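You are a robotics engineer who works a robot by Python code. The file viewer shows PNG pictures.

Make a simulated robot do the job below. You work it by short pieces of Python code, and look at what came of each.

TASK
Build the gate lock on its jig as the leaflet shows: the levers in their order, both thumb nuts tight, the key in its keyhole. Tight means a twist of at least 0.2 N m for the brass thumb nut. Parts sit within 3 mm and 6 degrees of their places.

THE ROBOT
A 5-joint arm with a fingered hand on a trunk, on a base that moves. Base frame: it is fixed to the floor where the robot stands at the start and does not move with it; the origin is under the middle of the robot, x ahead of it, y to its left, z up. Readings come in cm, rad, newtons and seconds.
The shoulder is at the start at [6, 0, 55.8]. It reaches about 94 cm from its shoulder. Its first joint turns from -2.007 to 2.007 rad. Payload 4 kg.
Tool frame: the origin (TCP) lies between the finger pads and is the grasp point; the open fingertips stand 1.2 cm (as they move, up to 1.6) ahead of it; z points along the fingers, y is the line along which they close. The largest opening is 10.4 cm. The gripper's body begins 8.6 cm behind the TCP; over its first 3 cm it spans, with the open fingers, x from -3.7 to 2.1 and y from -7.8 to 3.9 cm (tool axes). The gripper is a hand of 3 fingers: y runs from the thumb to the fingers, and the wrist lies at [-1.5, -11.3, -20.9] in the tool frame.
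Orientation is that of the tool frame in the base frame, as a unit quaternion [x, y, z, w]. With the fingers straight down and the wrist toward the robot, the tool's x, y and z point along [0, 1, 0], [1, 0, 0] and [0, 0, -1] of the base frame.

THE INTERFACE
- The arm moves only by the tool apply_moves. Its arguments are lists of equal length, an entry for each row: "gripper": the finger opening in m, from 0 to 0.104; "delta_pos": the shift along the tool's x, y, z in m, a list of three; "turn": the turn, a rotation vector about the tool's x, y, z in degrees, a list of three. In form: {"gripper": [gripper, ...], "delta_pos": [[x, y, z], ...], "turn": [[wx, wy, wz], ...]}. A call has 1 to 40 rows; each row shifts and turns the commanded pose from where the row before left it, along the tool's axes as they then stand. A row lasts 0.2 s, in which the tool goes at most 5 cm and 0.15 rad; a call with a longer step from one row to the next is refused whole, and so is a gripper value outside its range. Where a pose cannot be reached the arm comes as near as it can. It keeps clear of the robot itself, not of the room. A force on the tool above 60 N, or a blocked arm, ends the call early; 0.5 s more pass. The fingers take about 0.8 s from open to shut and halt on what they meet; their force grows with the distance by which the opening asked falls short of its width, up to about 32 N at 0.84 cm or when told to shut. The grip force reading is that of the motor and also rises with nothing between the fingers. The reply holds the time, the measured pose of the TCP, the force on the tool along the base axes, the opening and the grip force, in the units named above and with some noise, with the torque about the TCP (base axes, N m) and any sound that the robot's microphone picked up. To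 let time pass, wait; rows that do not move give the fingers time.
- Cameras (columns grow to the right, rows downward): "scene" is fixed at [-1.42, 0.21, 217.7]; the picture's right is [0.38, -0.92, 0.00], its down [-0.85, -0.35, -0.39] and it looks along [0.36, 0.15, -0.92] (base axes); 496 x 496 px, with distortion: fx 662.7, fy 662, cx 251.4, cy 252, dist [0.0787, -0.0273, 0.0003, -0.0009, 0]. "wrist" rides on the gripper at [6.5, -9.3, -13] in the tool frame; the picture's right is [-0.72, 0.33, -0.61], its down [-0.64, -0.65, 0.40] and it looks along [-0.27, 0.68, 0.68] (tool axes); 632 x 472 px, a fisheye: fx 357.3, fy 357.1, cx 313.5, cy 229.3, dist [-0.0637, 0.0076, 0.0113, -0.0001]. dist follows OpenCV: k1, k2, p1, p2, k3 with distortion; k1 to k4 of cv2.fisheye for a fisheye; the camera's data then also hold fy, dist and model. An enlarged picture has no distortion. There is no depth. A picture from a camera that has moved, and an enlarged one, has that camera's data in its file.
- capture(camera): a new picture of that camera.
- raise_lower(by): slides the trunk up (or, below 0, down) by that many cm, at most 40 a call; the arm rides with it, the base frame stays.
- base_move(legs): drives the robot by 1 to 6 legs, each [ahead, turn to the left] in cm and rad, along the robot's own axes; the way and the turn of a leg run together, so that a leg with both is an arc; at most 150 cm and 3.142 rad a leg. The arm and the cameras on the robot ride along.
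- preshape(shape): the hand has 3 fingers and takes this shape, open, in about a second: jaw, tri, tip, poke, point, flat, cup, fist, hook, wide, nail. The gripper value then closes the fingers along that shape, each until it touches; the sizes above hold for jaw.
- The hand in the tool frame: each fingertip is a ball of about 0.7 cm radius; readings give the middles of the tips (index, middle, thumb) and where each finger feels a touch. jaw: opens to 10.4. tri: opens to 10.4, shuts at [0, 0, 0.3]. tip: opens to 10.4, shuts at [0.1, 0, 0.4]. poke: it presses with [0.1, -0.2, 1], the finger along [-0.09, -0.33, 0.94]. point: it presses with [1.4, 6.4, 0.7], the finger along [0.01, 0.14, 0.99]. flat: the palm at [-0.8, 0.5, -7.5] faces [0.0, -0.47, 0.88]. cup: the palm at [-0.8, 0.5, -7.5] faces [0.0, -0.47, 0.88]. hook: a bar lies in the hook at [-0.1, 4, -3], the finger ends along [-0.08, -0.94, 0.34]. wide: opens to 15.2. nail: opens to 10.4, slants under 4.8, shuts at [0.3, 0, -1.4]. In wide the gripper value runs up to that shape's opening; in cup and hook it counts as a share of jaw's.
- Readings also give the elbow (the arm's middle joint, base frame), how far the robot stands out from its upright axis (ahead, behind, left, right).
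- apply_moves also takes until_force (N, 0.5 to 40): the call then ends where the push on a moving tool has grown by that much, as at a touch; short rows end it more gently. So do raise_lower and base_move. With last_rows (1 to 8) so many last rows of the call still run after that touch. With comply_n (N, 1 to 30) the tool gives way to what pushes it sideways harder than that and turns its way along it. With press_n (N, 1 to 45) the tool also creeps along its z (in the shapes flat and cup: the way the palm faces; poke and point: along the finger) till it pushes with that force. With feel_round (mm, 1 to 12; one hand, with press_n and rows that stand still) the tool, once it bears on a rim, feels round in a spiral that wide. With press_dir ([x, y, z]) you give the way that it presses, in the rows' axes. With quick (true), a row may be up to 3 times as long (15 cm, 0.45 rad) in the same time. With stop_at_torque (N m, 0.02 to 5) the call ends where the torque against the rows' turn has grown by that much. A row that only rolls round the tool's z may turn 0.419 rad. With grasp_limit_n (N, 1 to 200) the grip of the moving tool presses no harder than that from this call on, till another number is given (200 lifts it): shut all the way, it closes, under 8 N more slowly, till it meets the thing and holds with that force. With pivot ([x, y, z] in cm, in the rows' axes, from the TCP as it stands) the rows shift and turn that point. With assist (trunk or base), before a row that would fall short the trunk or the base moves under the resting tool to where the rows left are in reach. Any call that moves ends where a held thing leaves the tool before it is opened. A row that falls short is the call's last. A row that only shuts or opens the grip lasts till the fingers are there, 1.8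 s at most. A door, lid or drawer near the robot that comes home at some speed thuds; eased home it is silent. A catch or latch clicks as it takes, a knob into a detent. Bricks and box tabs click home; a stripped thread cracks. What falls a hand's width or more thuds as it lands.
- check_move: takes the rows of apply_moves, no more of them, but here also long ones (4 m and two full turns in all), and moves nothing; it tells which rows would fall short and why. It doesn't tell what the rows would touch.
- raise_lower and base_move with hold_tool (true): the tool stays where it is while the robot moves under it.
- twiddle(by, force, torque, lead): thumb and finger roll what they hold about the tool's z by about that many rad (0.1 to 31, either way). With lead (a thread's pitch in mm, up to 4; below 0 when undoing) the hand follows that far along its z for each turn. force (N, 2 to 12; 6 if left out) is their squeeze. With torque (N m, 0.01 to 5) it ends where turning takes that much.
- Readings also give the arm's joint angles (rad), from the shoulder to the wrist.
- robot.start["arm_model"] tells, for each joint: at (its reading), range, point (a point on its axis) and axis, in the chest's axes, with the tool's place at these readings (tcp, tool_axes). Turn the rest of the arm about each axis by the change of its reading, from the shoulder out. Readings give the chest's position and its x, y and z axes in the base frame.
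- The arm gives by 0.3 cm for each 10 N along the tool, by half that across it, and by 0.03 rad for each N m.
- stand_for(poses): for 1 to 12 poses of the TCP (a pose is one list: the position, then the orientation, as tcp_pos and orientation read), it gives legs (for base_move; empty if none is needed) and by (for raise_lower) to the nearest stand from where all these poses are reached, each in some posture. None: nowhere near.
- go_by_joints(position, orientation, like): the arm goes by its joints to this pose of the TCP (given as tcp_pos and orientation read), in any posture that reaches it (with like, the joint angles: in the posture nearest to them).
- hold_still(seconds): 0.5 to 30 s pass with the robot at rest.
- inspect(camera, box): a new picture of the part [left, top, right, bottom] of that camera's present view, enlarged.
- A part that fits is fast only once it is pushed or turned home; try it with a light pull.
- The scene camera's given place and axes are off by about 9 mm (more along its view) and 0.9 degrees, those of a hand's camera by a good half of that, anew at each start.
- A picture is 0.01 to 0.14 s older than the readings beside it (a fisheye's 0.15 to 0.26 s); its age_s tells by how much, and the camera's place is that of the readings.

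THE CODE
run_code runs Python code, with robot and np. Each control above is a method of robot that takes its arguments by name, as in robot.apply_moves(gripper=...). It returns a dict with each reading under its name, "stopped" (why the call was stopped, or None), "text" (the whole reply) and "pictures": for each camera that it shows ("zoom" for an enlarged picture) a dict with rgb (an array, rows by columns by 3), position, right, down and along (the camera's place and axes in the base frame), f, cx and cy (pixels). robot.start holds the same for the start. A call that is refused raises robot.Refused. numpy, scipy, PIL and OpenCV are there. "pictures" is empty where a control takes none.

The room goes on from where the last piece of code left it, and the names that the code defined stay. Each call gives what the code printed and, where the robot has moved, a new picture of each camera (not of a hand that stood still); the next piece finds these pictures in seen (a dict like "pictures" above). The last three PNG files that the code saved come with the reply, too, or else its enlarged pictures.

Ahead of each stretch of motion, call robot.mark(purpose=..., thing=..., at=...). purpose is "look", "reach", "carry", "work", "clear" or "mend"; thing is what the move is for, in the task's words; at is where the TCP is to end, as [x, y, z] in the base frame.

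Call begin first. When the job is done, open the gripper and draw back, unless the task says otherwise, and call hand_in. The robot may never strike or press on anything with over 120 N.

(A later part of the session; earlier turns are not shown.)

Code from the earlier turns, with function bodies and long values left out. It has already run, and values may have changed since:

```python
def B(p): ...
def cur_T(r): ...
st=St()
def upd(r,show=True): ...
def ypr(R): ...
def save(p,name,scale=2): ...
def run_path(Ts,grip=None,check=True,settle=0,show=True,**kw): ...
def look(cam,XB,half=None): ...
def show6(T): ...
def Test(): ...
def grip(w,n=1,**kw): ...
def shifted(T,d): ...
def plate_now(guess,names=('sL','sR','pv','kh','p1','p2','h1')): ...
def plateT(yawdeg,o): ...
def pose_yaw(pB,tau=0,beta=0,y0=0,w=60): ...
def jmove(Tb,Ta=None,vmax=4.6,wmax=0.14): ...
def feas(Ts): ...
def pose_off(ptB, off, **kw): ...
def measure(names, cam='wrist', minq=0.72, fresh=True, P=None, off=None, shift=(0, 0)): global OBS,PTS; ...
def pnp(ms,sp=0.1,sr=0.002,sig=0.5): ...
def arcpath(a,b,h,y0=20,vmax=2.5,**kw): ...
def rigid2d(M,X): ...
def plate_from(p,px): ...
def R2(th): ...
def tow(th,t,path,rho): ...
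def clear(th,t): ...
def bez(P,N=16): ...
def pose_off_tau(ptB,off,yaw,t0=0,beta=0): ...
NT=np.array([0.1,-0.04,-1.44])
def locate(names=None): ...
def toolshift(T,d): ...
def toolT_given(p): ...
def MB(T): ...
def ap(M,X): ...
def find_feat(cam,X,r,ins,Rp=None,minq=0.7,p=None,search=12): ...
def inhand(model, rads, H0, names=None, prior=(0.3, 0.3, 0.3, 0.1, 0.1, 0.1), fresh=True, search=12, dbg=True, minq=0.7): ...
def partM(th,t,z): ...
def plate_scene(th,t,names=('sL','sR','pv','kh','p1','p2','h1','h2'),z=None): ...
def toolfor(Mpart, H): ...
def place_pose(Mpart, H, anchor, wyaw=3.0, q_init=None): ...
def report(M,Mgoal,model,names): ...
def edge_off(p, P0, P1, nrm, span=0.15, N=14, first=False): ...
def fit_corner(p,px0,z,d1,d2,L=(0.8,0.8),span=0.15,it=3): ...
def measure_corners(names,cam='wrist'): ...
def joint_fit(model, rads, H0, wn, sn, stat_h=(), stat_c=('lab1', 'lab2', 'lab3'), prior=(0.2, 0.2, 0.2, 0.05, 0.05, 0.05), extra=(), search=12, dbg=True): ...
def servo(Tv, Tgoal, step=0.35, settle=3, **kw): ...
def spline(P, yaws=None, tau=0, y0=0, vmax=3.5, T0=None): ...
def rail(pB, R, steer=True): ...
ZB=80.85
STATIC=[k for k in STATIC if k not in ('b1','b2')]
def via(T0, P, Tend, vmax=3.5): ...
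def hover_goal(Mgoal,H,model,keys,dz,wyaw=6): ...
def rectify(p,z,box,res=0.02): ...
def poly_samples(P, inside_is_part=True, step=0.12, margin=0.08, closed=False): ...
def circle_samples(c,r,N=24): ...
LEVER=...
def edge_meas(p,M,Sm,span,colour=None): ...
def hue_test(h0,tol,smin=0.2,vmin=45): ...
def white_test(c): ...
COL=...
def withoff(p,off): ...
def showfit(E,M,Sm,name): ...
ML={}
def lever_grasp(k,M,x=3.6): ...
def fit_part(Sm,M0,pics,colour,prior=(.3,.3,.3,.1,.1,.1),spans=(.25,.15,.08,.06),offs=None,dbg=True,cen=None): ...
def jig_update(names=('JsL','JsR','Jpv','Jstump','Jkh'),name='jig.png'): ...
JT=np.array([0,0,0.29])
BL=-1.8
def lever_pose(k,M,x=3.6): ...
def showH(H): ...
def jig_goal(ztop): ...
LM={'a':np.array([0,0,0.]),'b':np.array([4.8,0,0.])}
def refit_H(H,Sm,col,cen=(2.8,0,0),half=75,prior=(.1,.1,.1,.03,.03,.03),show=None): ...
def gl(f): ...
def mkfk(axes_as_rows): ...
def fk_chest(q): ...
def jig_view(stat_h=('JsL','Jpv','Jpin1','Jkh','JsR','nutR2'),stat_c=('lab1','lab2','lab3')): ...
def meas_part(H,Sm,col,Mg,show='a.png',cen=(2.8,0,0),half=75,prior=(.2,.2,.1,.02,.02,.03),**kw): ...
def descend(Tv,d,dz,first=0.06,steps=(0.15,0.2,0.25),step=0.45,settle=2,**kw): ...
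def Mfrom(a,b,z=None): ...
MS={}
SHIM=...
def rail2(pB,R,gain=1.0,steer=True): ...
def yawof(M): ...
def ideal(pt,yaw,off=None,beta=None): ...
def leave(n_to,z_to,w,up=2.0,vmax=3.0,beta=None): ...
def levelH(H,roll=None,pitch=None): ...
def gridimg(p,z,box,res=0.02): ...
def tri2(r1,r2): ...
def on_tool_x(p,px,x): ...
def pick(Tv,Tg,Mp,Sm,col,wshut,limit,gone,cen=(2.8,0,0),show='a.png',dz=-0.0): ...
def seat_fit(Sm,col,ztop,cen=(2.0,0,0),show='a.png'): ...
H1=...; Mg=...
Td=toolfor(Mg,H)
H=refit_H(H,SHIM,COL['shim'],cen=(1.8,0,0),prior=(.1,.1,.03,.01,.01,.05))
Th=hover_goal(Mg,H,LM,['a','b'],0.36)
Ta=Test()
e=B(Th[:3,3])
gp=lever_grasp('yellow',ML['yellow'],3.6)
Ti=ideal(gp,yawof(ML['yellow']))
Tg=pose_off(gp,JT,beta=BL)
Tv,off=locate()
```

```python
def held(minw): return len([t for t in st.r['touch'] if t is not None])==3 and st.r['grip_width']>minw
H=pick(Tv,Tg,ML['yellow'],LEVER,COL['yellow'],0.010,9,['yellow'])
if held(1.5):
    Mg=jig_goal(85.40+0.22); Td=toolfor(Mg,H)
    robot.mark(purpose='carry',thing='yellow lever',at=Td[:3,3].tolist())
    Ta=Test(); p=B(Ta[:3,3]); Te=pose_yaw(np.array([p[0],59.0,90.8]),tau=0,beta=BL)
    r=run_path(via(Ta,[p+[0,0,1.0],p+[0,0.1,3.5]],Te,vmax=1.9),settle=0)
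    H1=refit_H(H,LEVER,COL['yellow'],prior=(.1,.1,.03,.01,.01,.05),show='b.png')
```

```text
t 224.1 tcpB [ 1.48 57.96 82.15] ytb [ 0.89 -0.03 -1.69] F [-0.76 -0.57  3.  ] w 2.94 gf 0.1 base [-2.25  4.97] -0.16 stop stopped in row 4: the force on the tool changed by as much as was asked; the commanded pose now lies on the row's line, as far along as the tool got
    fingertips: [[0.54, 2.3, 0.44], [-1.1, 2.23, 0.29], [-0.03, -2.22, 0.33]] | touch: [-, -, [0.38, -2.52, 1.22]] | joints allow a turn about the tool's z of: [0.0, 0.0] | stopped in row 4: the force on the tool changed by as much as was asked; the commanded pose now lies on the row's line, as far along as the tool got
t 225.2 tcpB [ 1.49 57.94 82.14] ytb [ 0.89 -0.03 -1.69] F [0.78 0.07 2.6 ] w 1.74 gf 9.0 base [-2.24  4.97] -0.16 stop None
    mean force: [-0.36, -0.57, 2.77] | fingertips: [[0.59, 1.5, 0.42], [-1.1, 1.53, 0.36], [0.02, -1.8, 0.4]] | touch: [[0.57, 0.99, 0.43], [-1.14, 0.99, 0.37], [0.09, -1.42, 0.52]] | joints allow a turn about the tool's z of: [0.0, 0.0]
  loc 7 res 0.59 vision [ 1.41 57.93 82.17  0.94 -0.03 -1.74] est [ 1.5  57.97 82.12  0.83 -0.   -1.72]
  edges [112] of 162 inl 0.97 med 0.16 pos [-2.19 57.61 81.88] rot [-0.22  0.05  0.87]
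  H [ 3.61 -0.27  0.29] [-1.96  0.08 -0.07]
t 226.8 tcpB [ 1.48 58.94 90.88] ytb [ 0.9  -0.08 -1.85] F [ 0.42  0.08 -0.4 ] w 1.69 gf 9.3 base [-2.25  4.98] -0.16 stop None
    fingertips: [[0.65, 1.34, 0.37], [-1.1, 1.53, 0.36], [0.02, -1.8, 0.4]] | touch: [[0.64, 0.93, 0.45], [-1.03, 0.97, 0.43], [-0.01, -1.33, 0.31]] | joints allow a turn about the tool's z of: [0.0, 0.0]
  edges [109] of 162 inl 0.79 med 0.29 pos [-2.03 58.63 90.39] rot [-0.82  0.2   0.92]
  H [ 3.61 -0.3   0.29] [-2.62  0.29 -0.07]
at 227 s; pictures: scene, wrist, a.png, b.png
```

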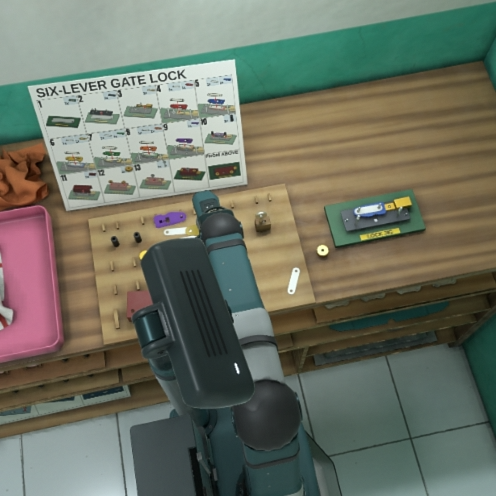

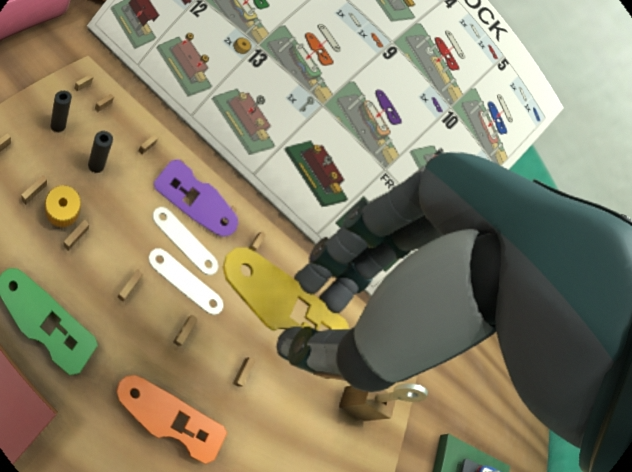

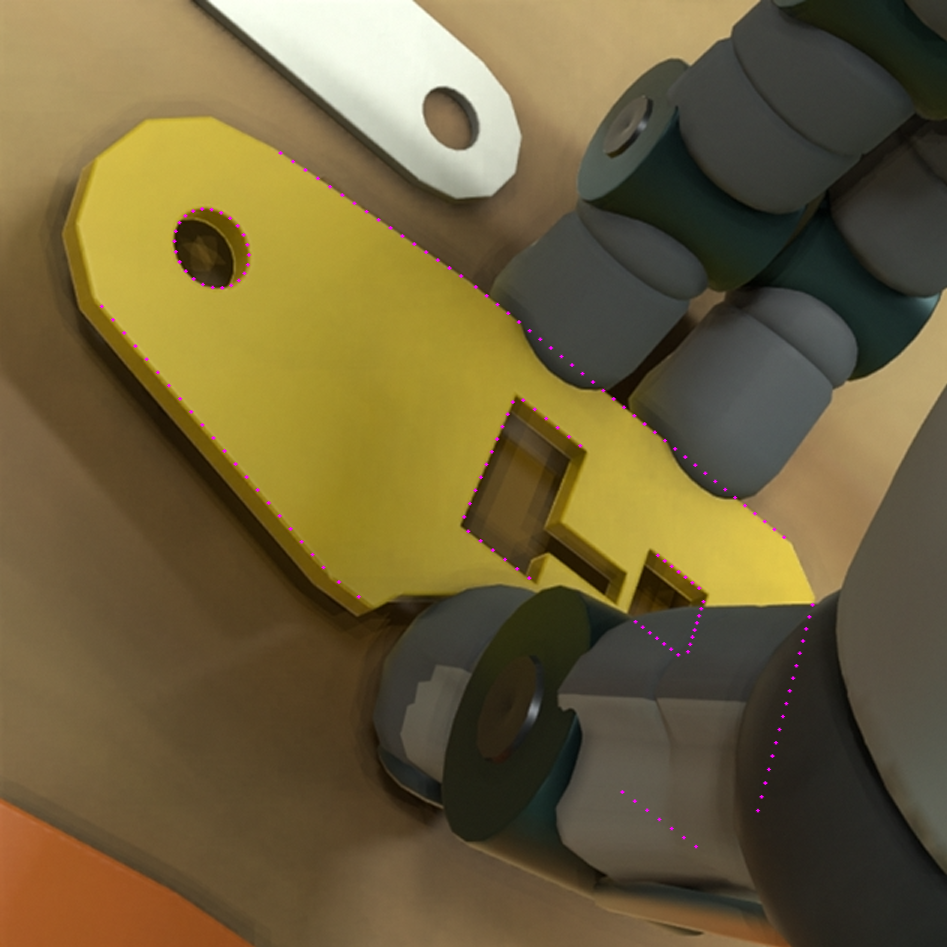

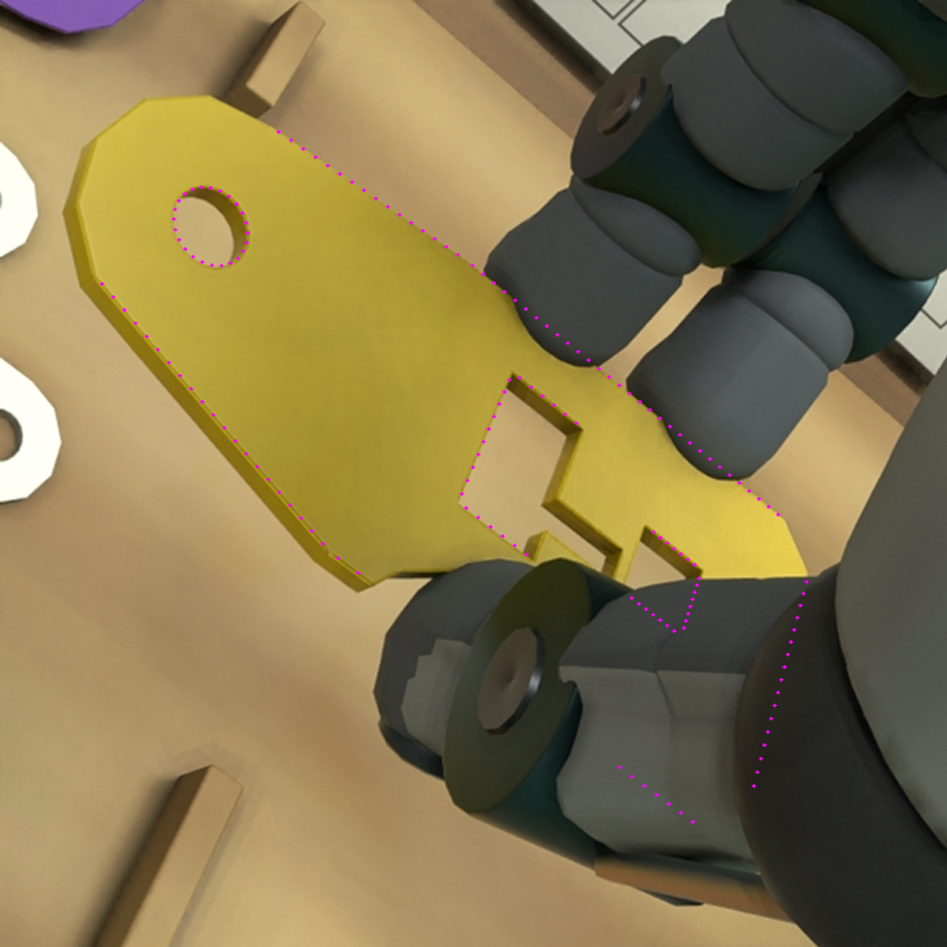

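```python
H=levelH(H1,roll=-2.1,pitch=-0.5); Td=toolfor(Mg,H)
r=rail2(B(Td[:3,3]),Td[:3,:3])
H=refit_H(H,LEVER,COL['yellow'],prior=(.1,.1,.05,.01,.02,.03))
Th=hover_goal(Mg,H,LM,['a','b'],0.38); print(show6(Th))
r=run_path(via(Test(),[],Th,vmax=1.8),settle=3)
Tv,M,H2=meas_part(H,LEVER,COL['yellow'],Mg)
```

```text
rail 37.95 0.0 (np.float64(37.95), np.float64(38.13))
t 229.2 tcpB [39.81 58.78 90.82] ytb [ 0.53  0.13 -1.74] F [-0.74  0.51 -0.6 ] w 1.72 gf 8.9 base [35.89  4.89] -0.49 stop None
    fingertips: [[0.65, 1.34, 0.37], [-1.1, 1.53, 0.36], [-0.03, -1.88, 0.3]] | touch: [[0.66, 0.97, 0.38], [-1.07, 0.88, 0.41], [-0.05, -1.32, 0.36]]
  edges [107] of 162 inl 0.9 med 0.23 pos [36.25 58.48 90.5 ] rot [-0.36  0.3   0.56]
  H [ 3.62 -0.33  0.27] [-2.19  0.34 -0.03]
[39.36 59.32 86.33  0.14  0.66 -2.17]
t 230.5 tcpB [39.32 59.45 86.35] ytb [ 0.11  0.61 -2.14] F [ 0.22 -0.39 -0.3 ] w 1.72 gf 8.6 base [35.88  4.9 ] -0.49 stop None
    mean force: [-0.08, 0.01, -0.55] | fingertips: [[0.65, 1.34, 0.37], [-1.19, 1.31, 0.28], [0.1, -1.89, 0.32]] | touch: [[0.74, 0.99, 0.4], [-1.1, 0.87, 0.23], [0.11, -1.29, 0.34]] | joints allow a turn about the tool's z of: [0.0, 0.0]
  jig ['lab1', 'lab2', 'JsL', 'Jpin1', 'Jkh', 'JsR'] res 0.87 vision [39.32 59.39 86.2   0.26  0.61 -2.21] est [39.4  59.38 86.29  0.13  0.61 -2.21]
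  edges [107, 93] of 162 inl 0.91 med 0.26 pos [35.65 59.17 85.73] rot [ 1.22 -1.24 -0.88]
  part rot [ 1.22 -1.24 -0.88] goal yaw 0.13 {'a': [-0.087, 0.176, 0.114], 'b': [-0.089, 0.092, 0.217]}
  H [ 3.67 -0.21  0.5 ] [-0.97 -1.89 -1.09]
at 231 s; pictures: scene, wrist, a.png
```

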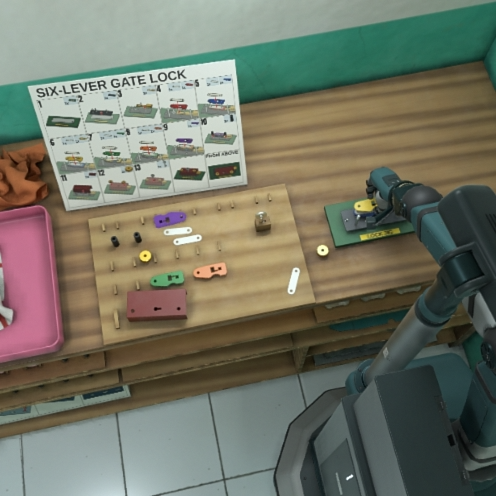

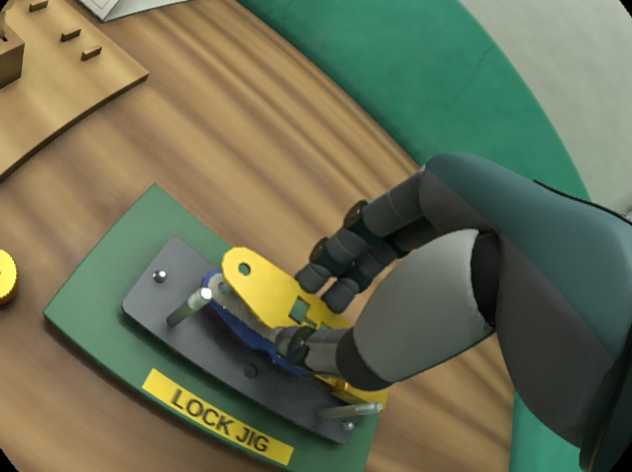

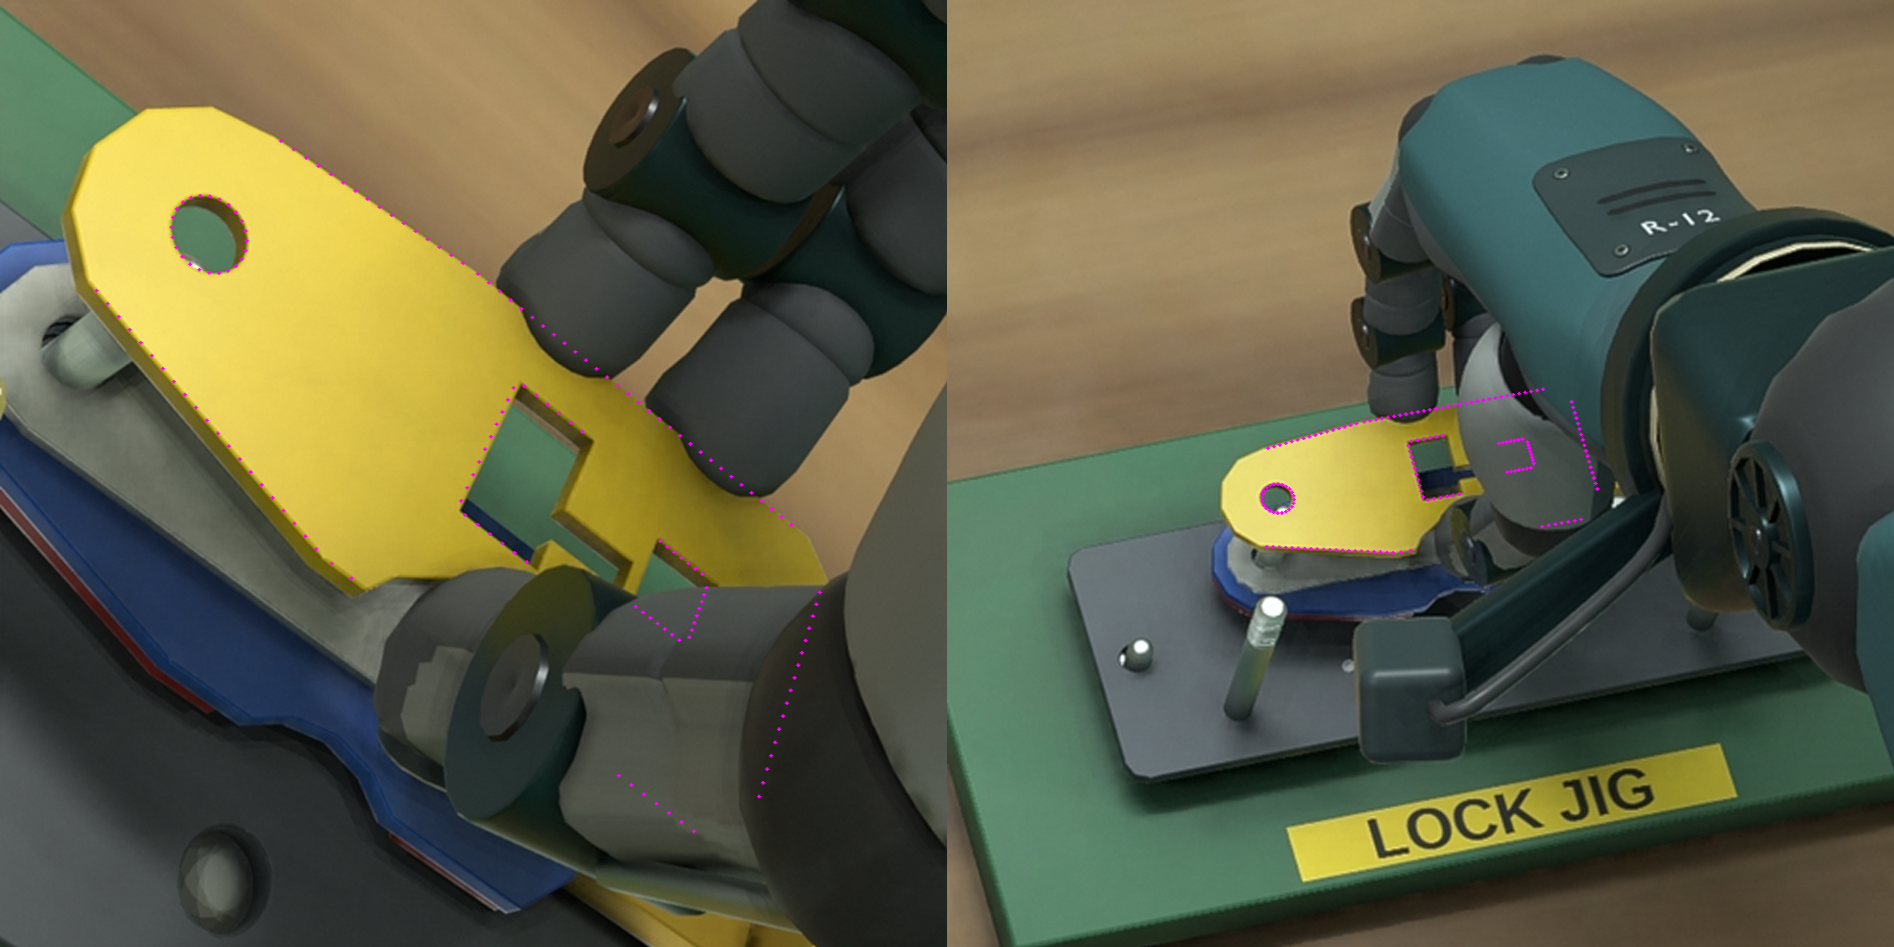

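```python
r=descend(Tv,[0.09,-0.135],1.66,first=0.0,steps=(0.06,0.15,0.25),until_force=3)
Tv,M=seat_fit(LEVER,COL['yellow'],84.1,cen=(2.8,0,0))
```

```text
t 232.8 tcpB [39.39 59.22 84.85] ytb [ 0.11  0.61 -2.14] F [0.43 0.8  1.6 ] w 1.28 gf 8.9 base [35.89  4.88] -0.49 stop stopped in row 9: the force on the tool changed by as much as was asked; the commanded pose now lies on the row's line, as far along as the tool got
    mean force: [0.31, -0.2, 3.54] | fingertips: [[0.51, 0.71, 0.23], [-1.15, 0.94, 0.2], [0.14, -0.61, 0.0]] | joints allow a turn about the tool's z of: [0.0, 0.0] | stopped in row 9: the force on the tool changed by as much as was asked; the commanded pose now lies on the row's line, as far along as the tool got
  jig ['lab1', 'lab2', 'JsL', 'Jpv', 'Jpin1', 'Jkh', 'JsR'] res 2.17 vision [39.41 59.24 84.75  0.18  0.5  -2.29] est [39.47 59.19 84.86  0.06  0.58 -2.28]
  part rot [0.01 0.01 1.5 ] goal yaw 0.13 {'a': [0.067, 0.031, 83.721], 'b': [0.065, 0.146, 83.719]}
at 233 s; pictures: scene, wrist, a.png
```

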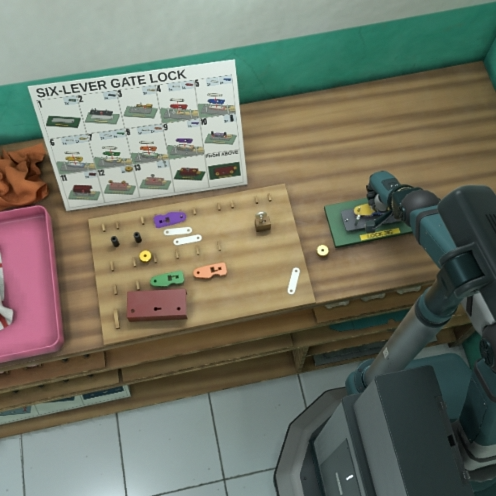

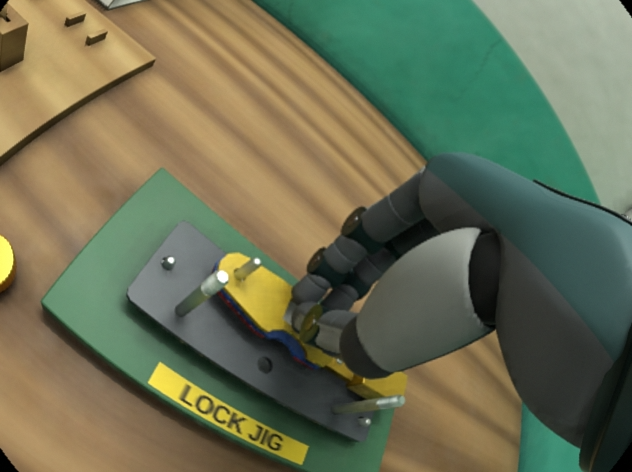

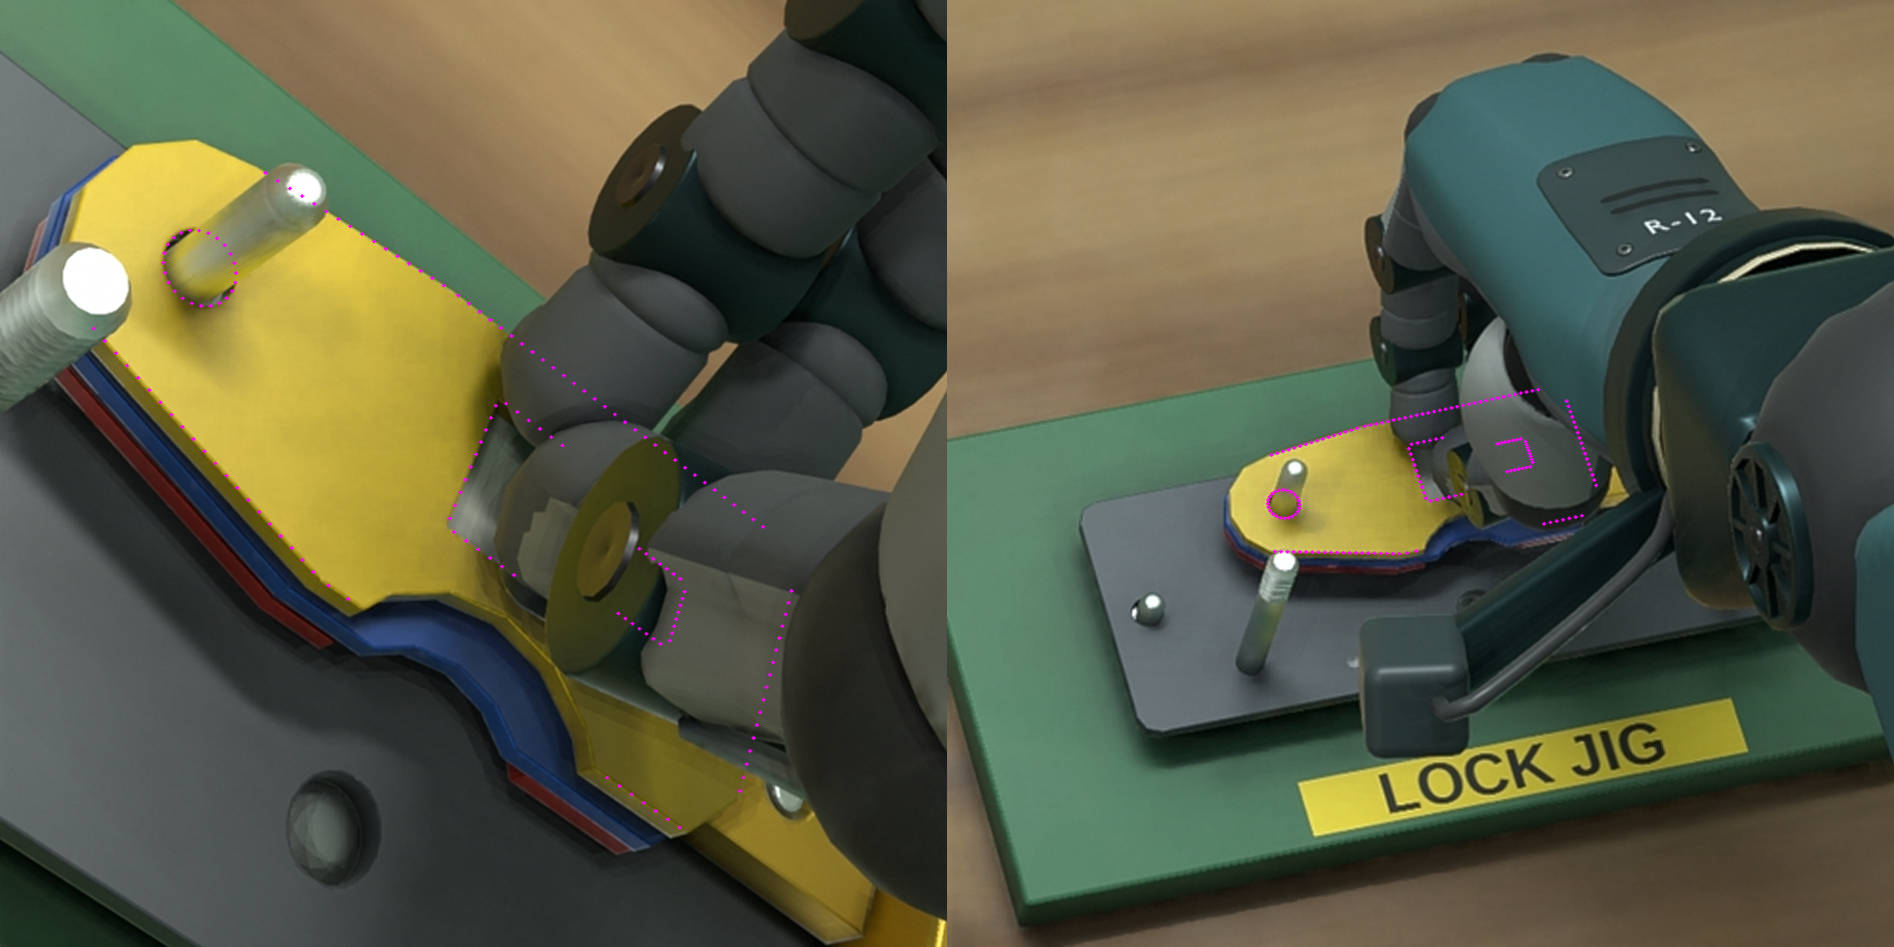

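```python
for l in st.log:
    if l.get('shape')=='nail':
        T=cur_T(l); print(l['time'],'w',l['grip_width'],'gf',l['grasp_force'],'z',round(T[2,3],2),ypr(T[:3,:3]).round(1),l['fingertips'],l.get('touch'))
print(NT)
```

```text
36.3 w 9.35 gf 0.0 z 90.26 [33.8  0.1 -0.1] [[0.06, 5.41, 0.43], [-0.91, -0.41, -4.46], [0.02, -5.92, 0.09]] None
39.7 w 6.19 gf 0.1 z 90.26 [33.8  0.1 -0.1] [[0.07, 3.73, -0.23], [-0.78, -0.46, -4.66], [-0.02, -3.99, -0.46]] None
40.9 w 5.53 gf 0.0 z 90.26 [33.8  0.1  0. ] [[0.03, 3.09, -0.79], [-0.92, -0.41, -4.76], [0.04, -3.3, -0.94]] None
41.8 w 3.85 gf 0.2 z 90.26 [33.8  0.1  0. ] [[0.05, 2.37, -0.93], [-0.86, -0.27, -5.08], [-0.02, -2.54, -1.18]] None
43.5 w 4.83 gf 0.0 z 90.26 [33.8  0.1  0. ] [[0.11, 3.09, -1.45], [-0.87, -0.4, -4.76], [0.11, -3.18, -1.43]] None
45.0 w 3.75 gf 0.1 z 81.23 [33.8  0.1  0.1] [[0.12, 2.51, -1.37], [-0.85, -0.38, -4.75], [0.1, -2.54, -1.51]] None
47.5 w 3.73 gf 0.1 z 80.31 [33.8  0.1  0. ] [[0.12, 2.51, -1.37], [-0.85, -0.38, -4.75], [0.1, -2.54, -1.51]] [[0.51, 2.19, -0.72], None, None]
48.0 w 3.77 gf 0.0 z 80.31 [33.8  0.1  0. ] [[0.12, 2.51, -1.37], [-0.85, -0.38, -4.75], [0.1, -2.54, -1.51]] [[0.45, 2.2, -0.71], None, None]
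49.3 w 2.07 gf 4.3 z 80.26 [33.8  0.1  0. ] [[0.34, 1.74, -1.47], [-0.97, -0.26, -5.39], [0.21, -1.97, -1.49]] [[0.22, 1.21, -1.5], None, [0.11, -1.27, -1.42]]
51.1 w 2.13 gf 3.8 z 80.15 [27.1 -0.4  0.1] [[0.19, 1.83, -1.43], [-0.89, -0.28, -5.64], [0.14, -1.87, -1.5]] [[0.14, 1.31, -1.42], None, [0.07, -1.26, -1.5]]
53.2 w 2.14 gf 3.0 z 79.15 [27.1 -0.3  0.1] [[0.19, 1.83, -1.43], [-0.89, -0.28, -5.64], [0.14, -1.87, -1.5]] [[0.21, 1.35, -1.24], None, [0.09, -1.29, -1.56]]
54.4 w 3.87 gf 0.0 z 79.16 [27.1 -0.4  0. ] [[0.05, 2.58, -1.48], [-0.86, -0.38, -4.81], [0.09, -2.71, -1.48]] [[0.47, 2.28, -0.73], None, None]
56.1 w 3.71 gf 0.0 z 88.58 [30.2  0.1  0.1] [[0.13, 2.6, -1.34], [-0.82, -0.32, -4.8], [0.06, -2.51, -1.47]] None
70.8 w 9.53 gf 0.0 z 88.22 [37.5 -0.   0.1] [[0.06, 5.7, 0.21], [-0.87, -0.25, -4.52], [0.01, -5.77, 0.22]] None
74.8 w 4.81 gf 0.1 z 88.22 [37.5 -0.   0.1] [[0.09, 3.04, -1.25], [-0.85, -0.36, -4.83], [0.09, -3.0, -1.47]] None
76.5 w 4.76 gf 0.1 z 81.24 [41.4 -2.4  0. ] [[0.16, 3.02, -1.39], [-0.88, -0.35, -4.71], [0.12, -3.15, -1.35]] None
78.2 w 4.81 gf 0.0 z 80.66 [41.4 -2.4  0. ] [[0.16, 3.02, -1.39], [-0.88, -0.35, -4.71], [0.16, -3.21, -1.42]] [None, None, [-0.29, -2.74, -0.62]]
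78.8 w 4.82 gf 0.0 z 80.67 [41.4 -2.4  0.2] [[0.16, 3.02, -1.39], [-0.88, -0.35, -4.71], [0.16, -3.21, -1.42]] [None, None, [-0.35, -2.7, -0.63]]
80.9 w 4.81 gf 0.1 z 80.33 [41.4 -2.4  0. ] [[0.16, 3.02, -1.39], [-0.88, -0.35, -4.71], [0.05, -3.02, -1.42]] [None, None, [0.04, -2.7, -0.89]]
81.4 w 4.81 gf 0.1 z 80.33 [41.4 -2.4  0. ] [[0.16, 3.02, -1.39], [-0.88, -0.35, -4.71], [0.05, -3.02, -1.42]] [None, None, [0.15, -2.6, -0.93]]
82.9 w 4.45 gf 10.2 z 80.36 [41.4 -2.4  0. ] [[0.24, 2.95, -1.42], [-0.92, -0.29, -5.57], [0.05, -3.02, -1.42]] [[-0.21, 2.57, -0.78], None, [-0.08, -2.59, -0.77]]
84.2 w 4.71 gf 10.0 z 80.72 [41.4 -2.4  0. ] [[0.24, 2.95, -1.42], [-0.94, -0.36, -5.89], [0.05, -3.02, -1.42]] [[-0.3, 2.62, -0.8], None, [-0.25, -2.58, -0.61]]
86.2 w 4.4 gf 9.7 z 80.71 [41.4 -2.4  0. ] [[0.24, 2.95, -1.42], [-0.94, -0.36, -5.89], [0.05, -3.02, -1.42]] [[-0.23, 2.62, -0.77], None, [-0.24, -2.56, -0.68]]
87.9 w 4.4 gf 10.4 z 85.12 [41.4 -2.4  0. ] [[0.24, 2.95, -1.42], [-0.94, -0.36, -5.89], [0.18, -3.17, -1.39]] [[-0.42, 2.57, -0.69], None, [-0.06, -2.58, -0.66]]
90.3 w 3.1 gf 9.2 z 81.04 [41.4 -2.4  0. ] [[0.23, 2.04, -1.47], [-0.82, -0.27, -5.01], [0.16, -2.25, -1.67]] None
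93.0 w 3.6 gf 0.1 z 80.52 [41.4 -2.4 -0.1] [[0.23, 2.48, -1.38], [-0.72, -0.38, -4.88], [0.22, -2.57, -1.47]] [[0.54, 2.06, -0.65], None, None]
93.5 w 3.6 gf 0.2 z 80.54 [41.4 -2.4 -0.1] [[0.23, 2.48, -1.38], [-0.72, -0.38, -4.88], [0.22, -2.57, -1.47]] [[0.52, 2.06, -0.64], None, None]
94.2 w 3.6 gf 0.0 z 80.86 [41.4 -2.4  0. ] [[0.01, 2.51, -1.28], [-0.72, -0.38, -4.88], [0.22, -2.57, -1.47]] None
95.2 w 4.87 gf 0.1 z 80.86 [41.4 -2.4  0. ] [[0.12, 3.16, -1.38], [-0.72, -0.38, -4.88], [0.09, -3.21, -1.4]] None
96.3 w 4.87 gf 0.1 z 80.78 [42.7 -2.9  0. ] [[0.12, 3.16, -1.38], [-0.72, -0.38, -4.88], [0.09, -3.21, -1.4]] None
98.2 w 4.77 gf 0.1 z 80.22 [42.7 -2.9 -0.1] [[0.12, 3.16, -1.38], [-0.72, -0.38, -4.88], [0.19, -3.04, -1.37]] [[0.35, 2.78, -0.58], None, [-0.1, -2.59, -0.73]]
99.0 w 4.56 gf 5.5 z 80.21 [42.7 -2.9  0. ] [[0.12, 3.16, -1.38], [-0.78, -0.21, -4.9], [0.11, -3.01, -1.46]] [[-0.1, 2.68, -0.78], None, [-0.18, -2.45, -0.82]]
101.1 w 4.62 gf 18.2 z 81.25 [42.7 -2.9  0.1] [[0.15, 3.0, -1.36], [-0.76, -0.28, -5.76], [0.23, -3.04, -1.39]] [[-0.25, 2.7, -0.75], None, [-0.21, -2.51, -0.53]]
103.4 w 4.62 gf 17.8 z 83.21 [42.5 -2.8 -0.1] [[0.15, 3.0, -1.36], [-0.81, -0.31, -5.81], [0.1, -3.0, -1.35]] [[-0.31, 2.7, -0.74], None, [-0.23, -2.47, -0.5]]
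105.9 w 4.62 gf 18.2 z 83.13 [15.8 -2.9 -0.1] [[0.15, 3.0, -1.36], [-0.81, -0.31, -5.81], [0.1, -3.0, -1.35]] [[-0.43, 2.77, -0.73], None, [-0.14, -2.47, -0.54]]
109.2 w 4.63 gf 18.1 z 82.77 [ 0.3 -2.5  0.9] [[0.14, 3.12, -1.33], [-0.81, -0.31, -5.81], [0.09, -2.84, -1.42]] [[-0.33, 2.71, -0.73], None, [-0.13, -2.46, -0.62]]
110.5 w 4.64 gf 17.7 z 83.16 [ 0.4 -2.7  1. ] [[0.14, 3.12, -1.33], [-0.81, -0.31, -5.81], [0.11, -3.03, -1.44]] [[-0.24, 2.65, -0.72], None, [-0.28, -2.52, -0.63]]
111.6 w 4.64 gf 18.2 z 82.87 [-0.6 -1.7  0.1] [[0.14, 3.12, -1.33], [-0.81, -0.31, -5.81], [0.11, -3.03, -1.44]] [[-0.32, 2.69, -0.67], None, [-0.36, -2.52, -0.59]]
114.4 w 4.64 gf 18.4 z 81.78 [-0.6 -1.7  0.1] [[0.14, 3.12, -1.33], [-0.81, -0.31, -5.81], [0.11, -2.87, -1.43]] [[-0.35, 2.73, -0.7], None, [-0.34, -2.5, -0.59]]
114.9 w 4.64 gf 18.0 z 81.78 [-0.6 -1.7  0.1] [[0.14, 3.12, -1.33], [-0.81, -0.31, -5.81], [0.11, -2.87, -1.43]] [[-0.28, 2.74, -0.67], None, [-0.34, -2.53, -0.68]]
115.6 w 4.67 gf 0.0 z 81.78 [-0.6 -1.7  0. ] [[0.06, 3.21, -1.28], [-0.81, -0.31, -5.81], [0.11, -3.0, -1.4]] None
117.9 w 4.72 gf 0.0 z 89.32 [-4.  -0.  -0.2] [[0.07, 3.1, -1.39], [-0.88, -0.39, -4.77], [0.11, -3.22, -1.46]] None
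120.2 w 4.72 gf 0.2 z 89.46 [-3.1 -0.1  0.1] [[0.07, 3.1, -1.39], [-0.88, -0.39, -4.77], [0.11, -3.22, -1.46]] None
[ 0.1  -0.04 -1.44]
at 233 s; pictures: none, as the robot has not moved
```

```python
robot.mark(purpose='clear',thing='yellow lever',at=(st.r['tcp_pos']+np.array([0,0,6.])).tolist())
NO=np.array([-0.12,-0.02,-0.65])    # nail pinch point in the tool frame
gp=ap(MS['B'],[2.4,-0.08,0]); gp[2]=ZB; Ti=ideal(gp,yawof(MS['B']),off=NO,beta=0)
r=leave(B(Ti[:3,3])[1],90.8,0.014,up=2.5,beta=0)
robot.mark(purpose='reach',thing='shim',at=Ti[:3,3].tolist())
r=rail2(B(Ti[:3,3]),Ti[:3,:3])
r=upd(robot.preshape(shape='nail'))
Tg=pose_off(gp,NO,beta=0); print(show6(Tg))
Ts=via(Test(),[],shifted(Tg,[0,0,1.2]),vmax=1.9)
r=run_path(Ts,grip=0.017,settle=3)
for k in ('Ba','Bb'): STATIC.remove(k)
Tv,off=locate(STATIC+['Ba'])
jig_update()
save(look('wrist',ap(MS['B'],[2.2,0,0.5]),90),'a.png')
```

```text
t 234.4 tcpB [39.43 60.74 90.67] ytb [ 0.89 -0.05  0.1 ] F [ 0.23  0.33 -0.2 ] w 1.37 gf 0.1 base [35.89  4.89] -0.49 stop None
    fingertips: [[0.53, 1.44, 0.43], [-1.12, 1.46, 0.43], [-0.03, -1.49, 0.31]] | joints allow a turn about the tool's z of: [0.0, 0.0]
  rail -43.72 0.01 (np.float64(-43.72), np.float64(-44.89))
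t 237.0 tcpB [-5.88 61.06 90.61] ytb [ 1.41 -0.05  0.1 ] F [-0.56 -0.1  -0.6 ] w 1.38 gf 0.1 base [-9.    4.85] -0.01 stop None
    fingertips: [[0.53, 1.44, 0.43], [-1.12, 1.46, 0.43], [-0.03, -1.49, 0.31]]
t 237.9 tcpB [-5.84 61.05 90.61] ytb [ 1.41 -0.1  -0.05] F [0.48 0.52 0.2 ] w 9.52 gf 0.0 base [-8.96  5.  ] -0.01 stop None
    fingertips: [[0.07, 5.59, 0.3], [-0.9, -0.45, -4.42], [0.01, -5.78, 0.17]]
[-3.24 60.93 80.2  -1.27 -0.    0.  ]
t 240.5 tcpB [-3.23 60.75 81.59] ytb [-1.06 -0.05  0.1 ] F [-0.33  0.59  0.1 ] w 1.81 gf 0.1 base [-8.96  5.  ] -0.01 stop None
    mean force: [-0.15, -0.04, 0.28] | fingertips: [[0.34, 1.61, -1.29], [-0.94, -0.41, -4.76], [0.22, -1.73, -1.58]] | joints allow a turn about the tool's z of: [0.0, 0.0]
  loc 6 res 0.43 vision [-3.34 60.72 81.64 -0.93 -0.07  0.06] est [-3.26 60.72 81.6  -1.06 -0.1   0.07]
   JsL [34.6  56.38 86.93] moved [ 0.01 -0.  ]
   JsR [44.22 56.43 86.93] moved [0.01 0.  ]
   Jpv [35.77 59.   85.38] moved [0.01 0.01]
   Jstump [40.53 59.07 85.4 ] moved [0.02 0.06]
   Jkh [39.4  56.61 82.32] moved [0.01 0.01]
at 241 s; pictures: scene, wrist, jig.png, a.png
```

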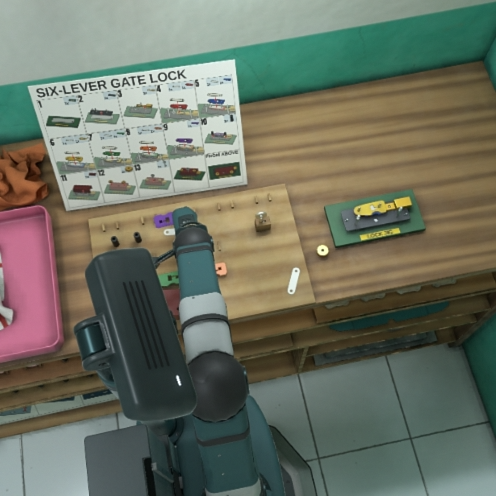

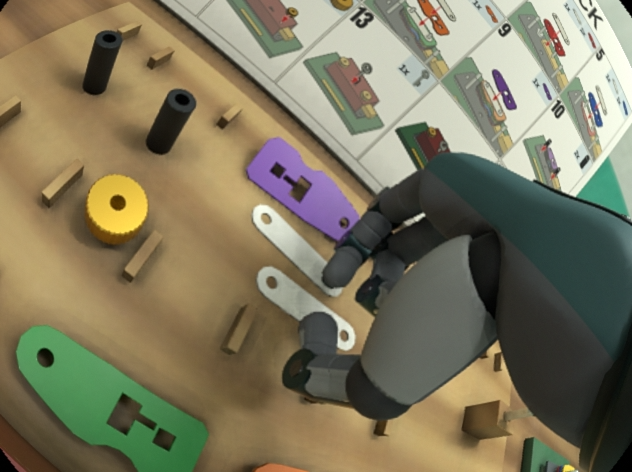

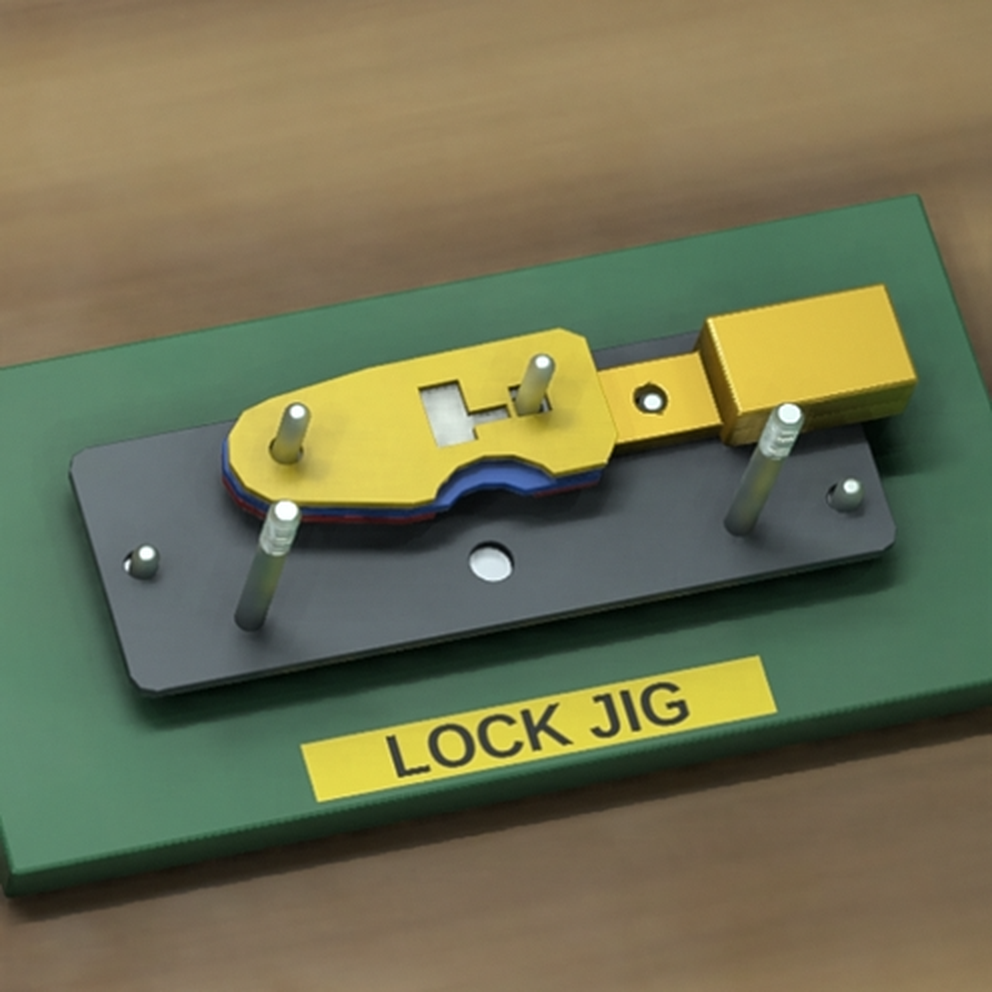

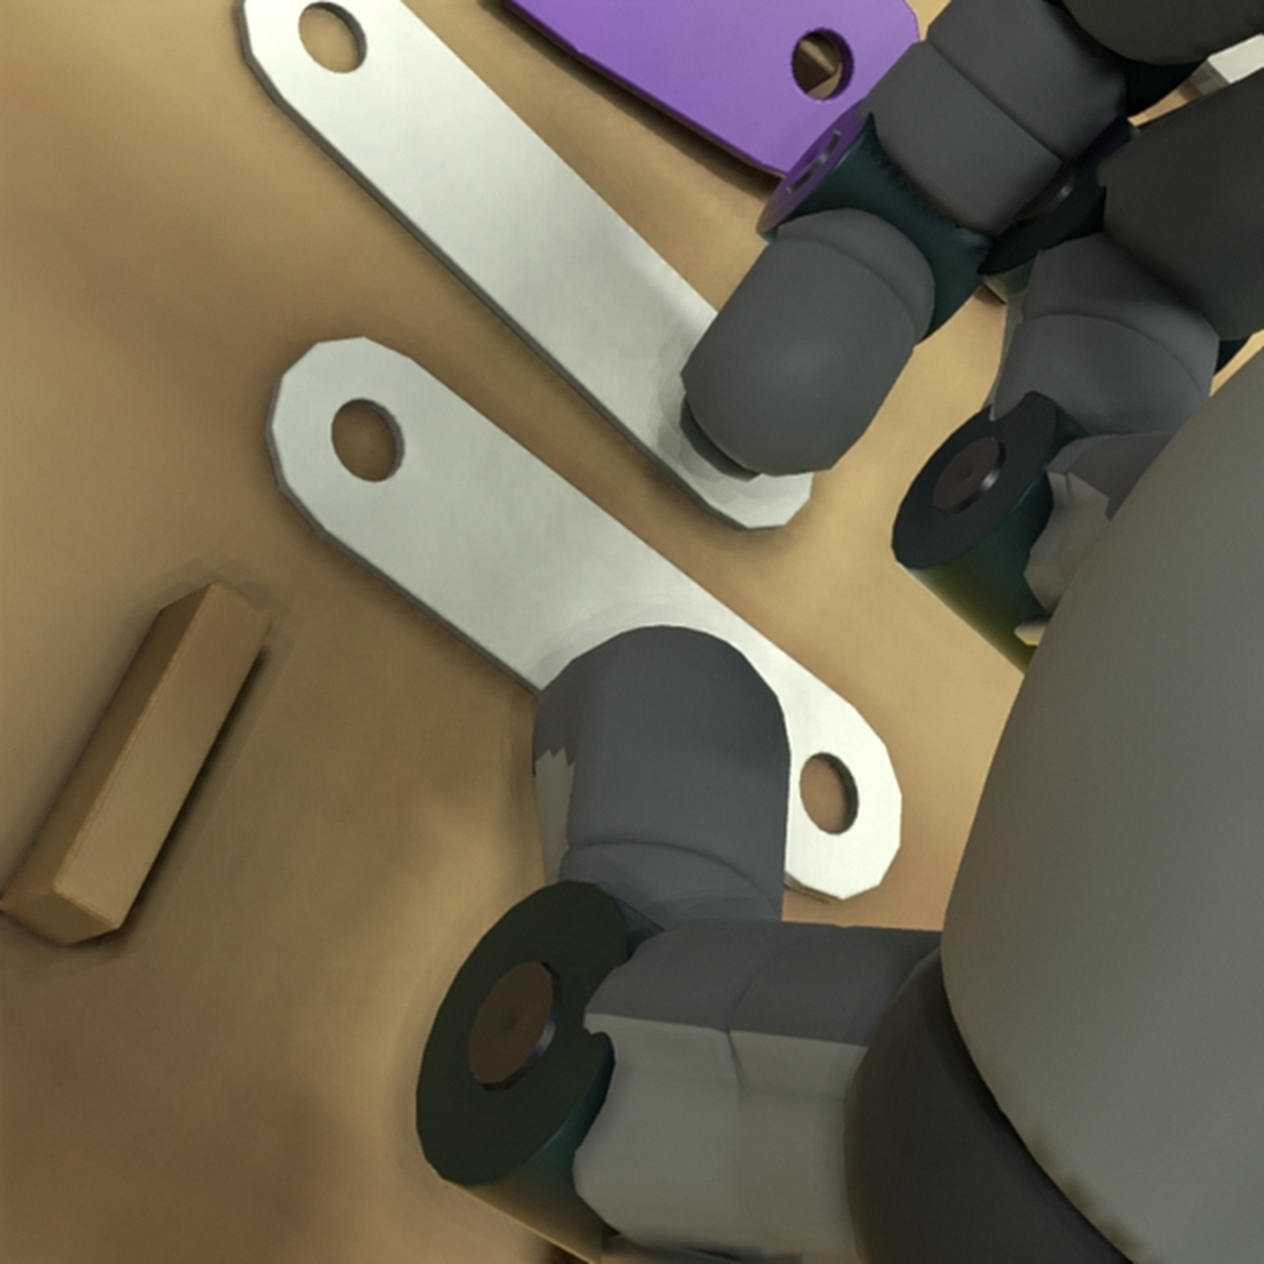

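```python
NO=np.array([0.05,-0.04,-0.65])
Tg=pose_off(gp,NO,beta=0); d=B(Tg[:3,3])-B(Tv[:3,3]); print(d)
r=descend(Tv,d[:2],-d[2]+0.15,first=0.45,steps=(0.4,0.3),step=0.2,settle=0,until_force=3)
Tv,off=locate(STATIC+['Ba'])
save(look('wrist',ap(MS['B'],[2.2,0,0.3]),70),'a.png')
```

```text
[ 0.27  0.22 -1.44]
t 242.3 tcpB [-2.91 61.3  80.28] ytb [-1.16 -0.3  -0.16] F [0.48 0.88 2.4 ] w 1.75 gf 0.2 base [-8.96  4.99] -0.01 stop stopped in row 6: the force on the tool changed by as much as was asked; the commanded pose now lies on the row's line, as far along as the tool got
    fingertips: [[0.34, 1.61, -1.29], [-0.94, -0.41, -4.76], [0.2, -1.69, -1.52]] | touch: [[0.61, 1.59, -0.74], -, -] | joints allow a turn about the tool's z of: [0.0, 0.0] | stopped in row 6: the force on the tool changed by as much as was asked; the commanded pose now lies on the row's line, as far along as the tool got
  loc 6 res 2.83 vision [-3.   61.14 80.33 -1.12 -0.24 -0.25] est [-2.93 61.24 80.3  -1.18 -0.31 -0.22]
at 242 s; pictures: scene, wrist, a.png
```

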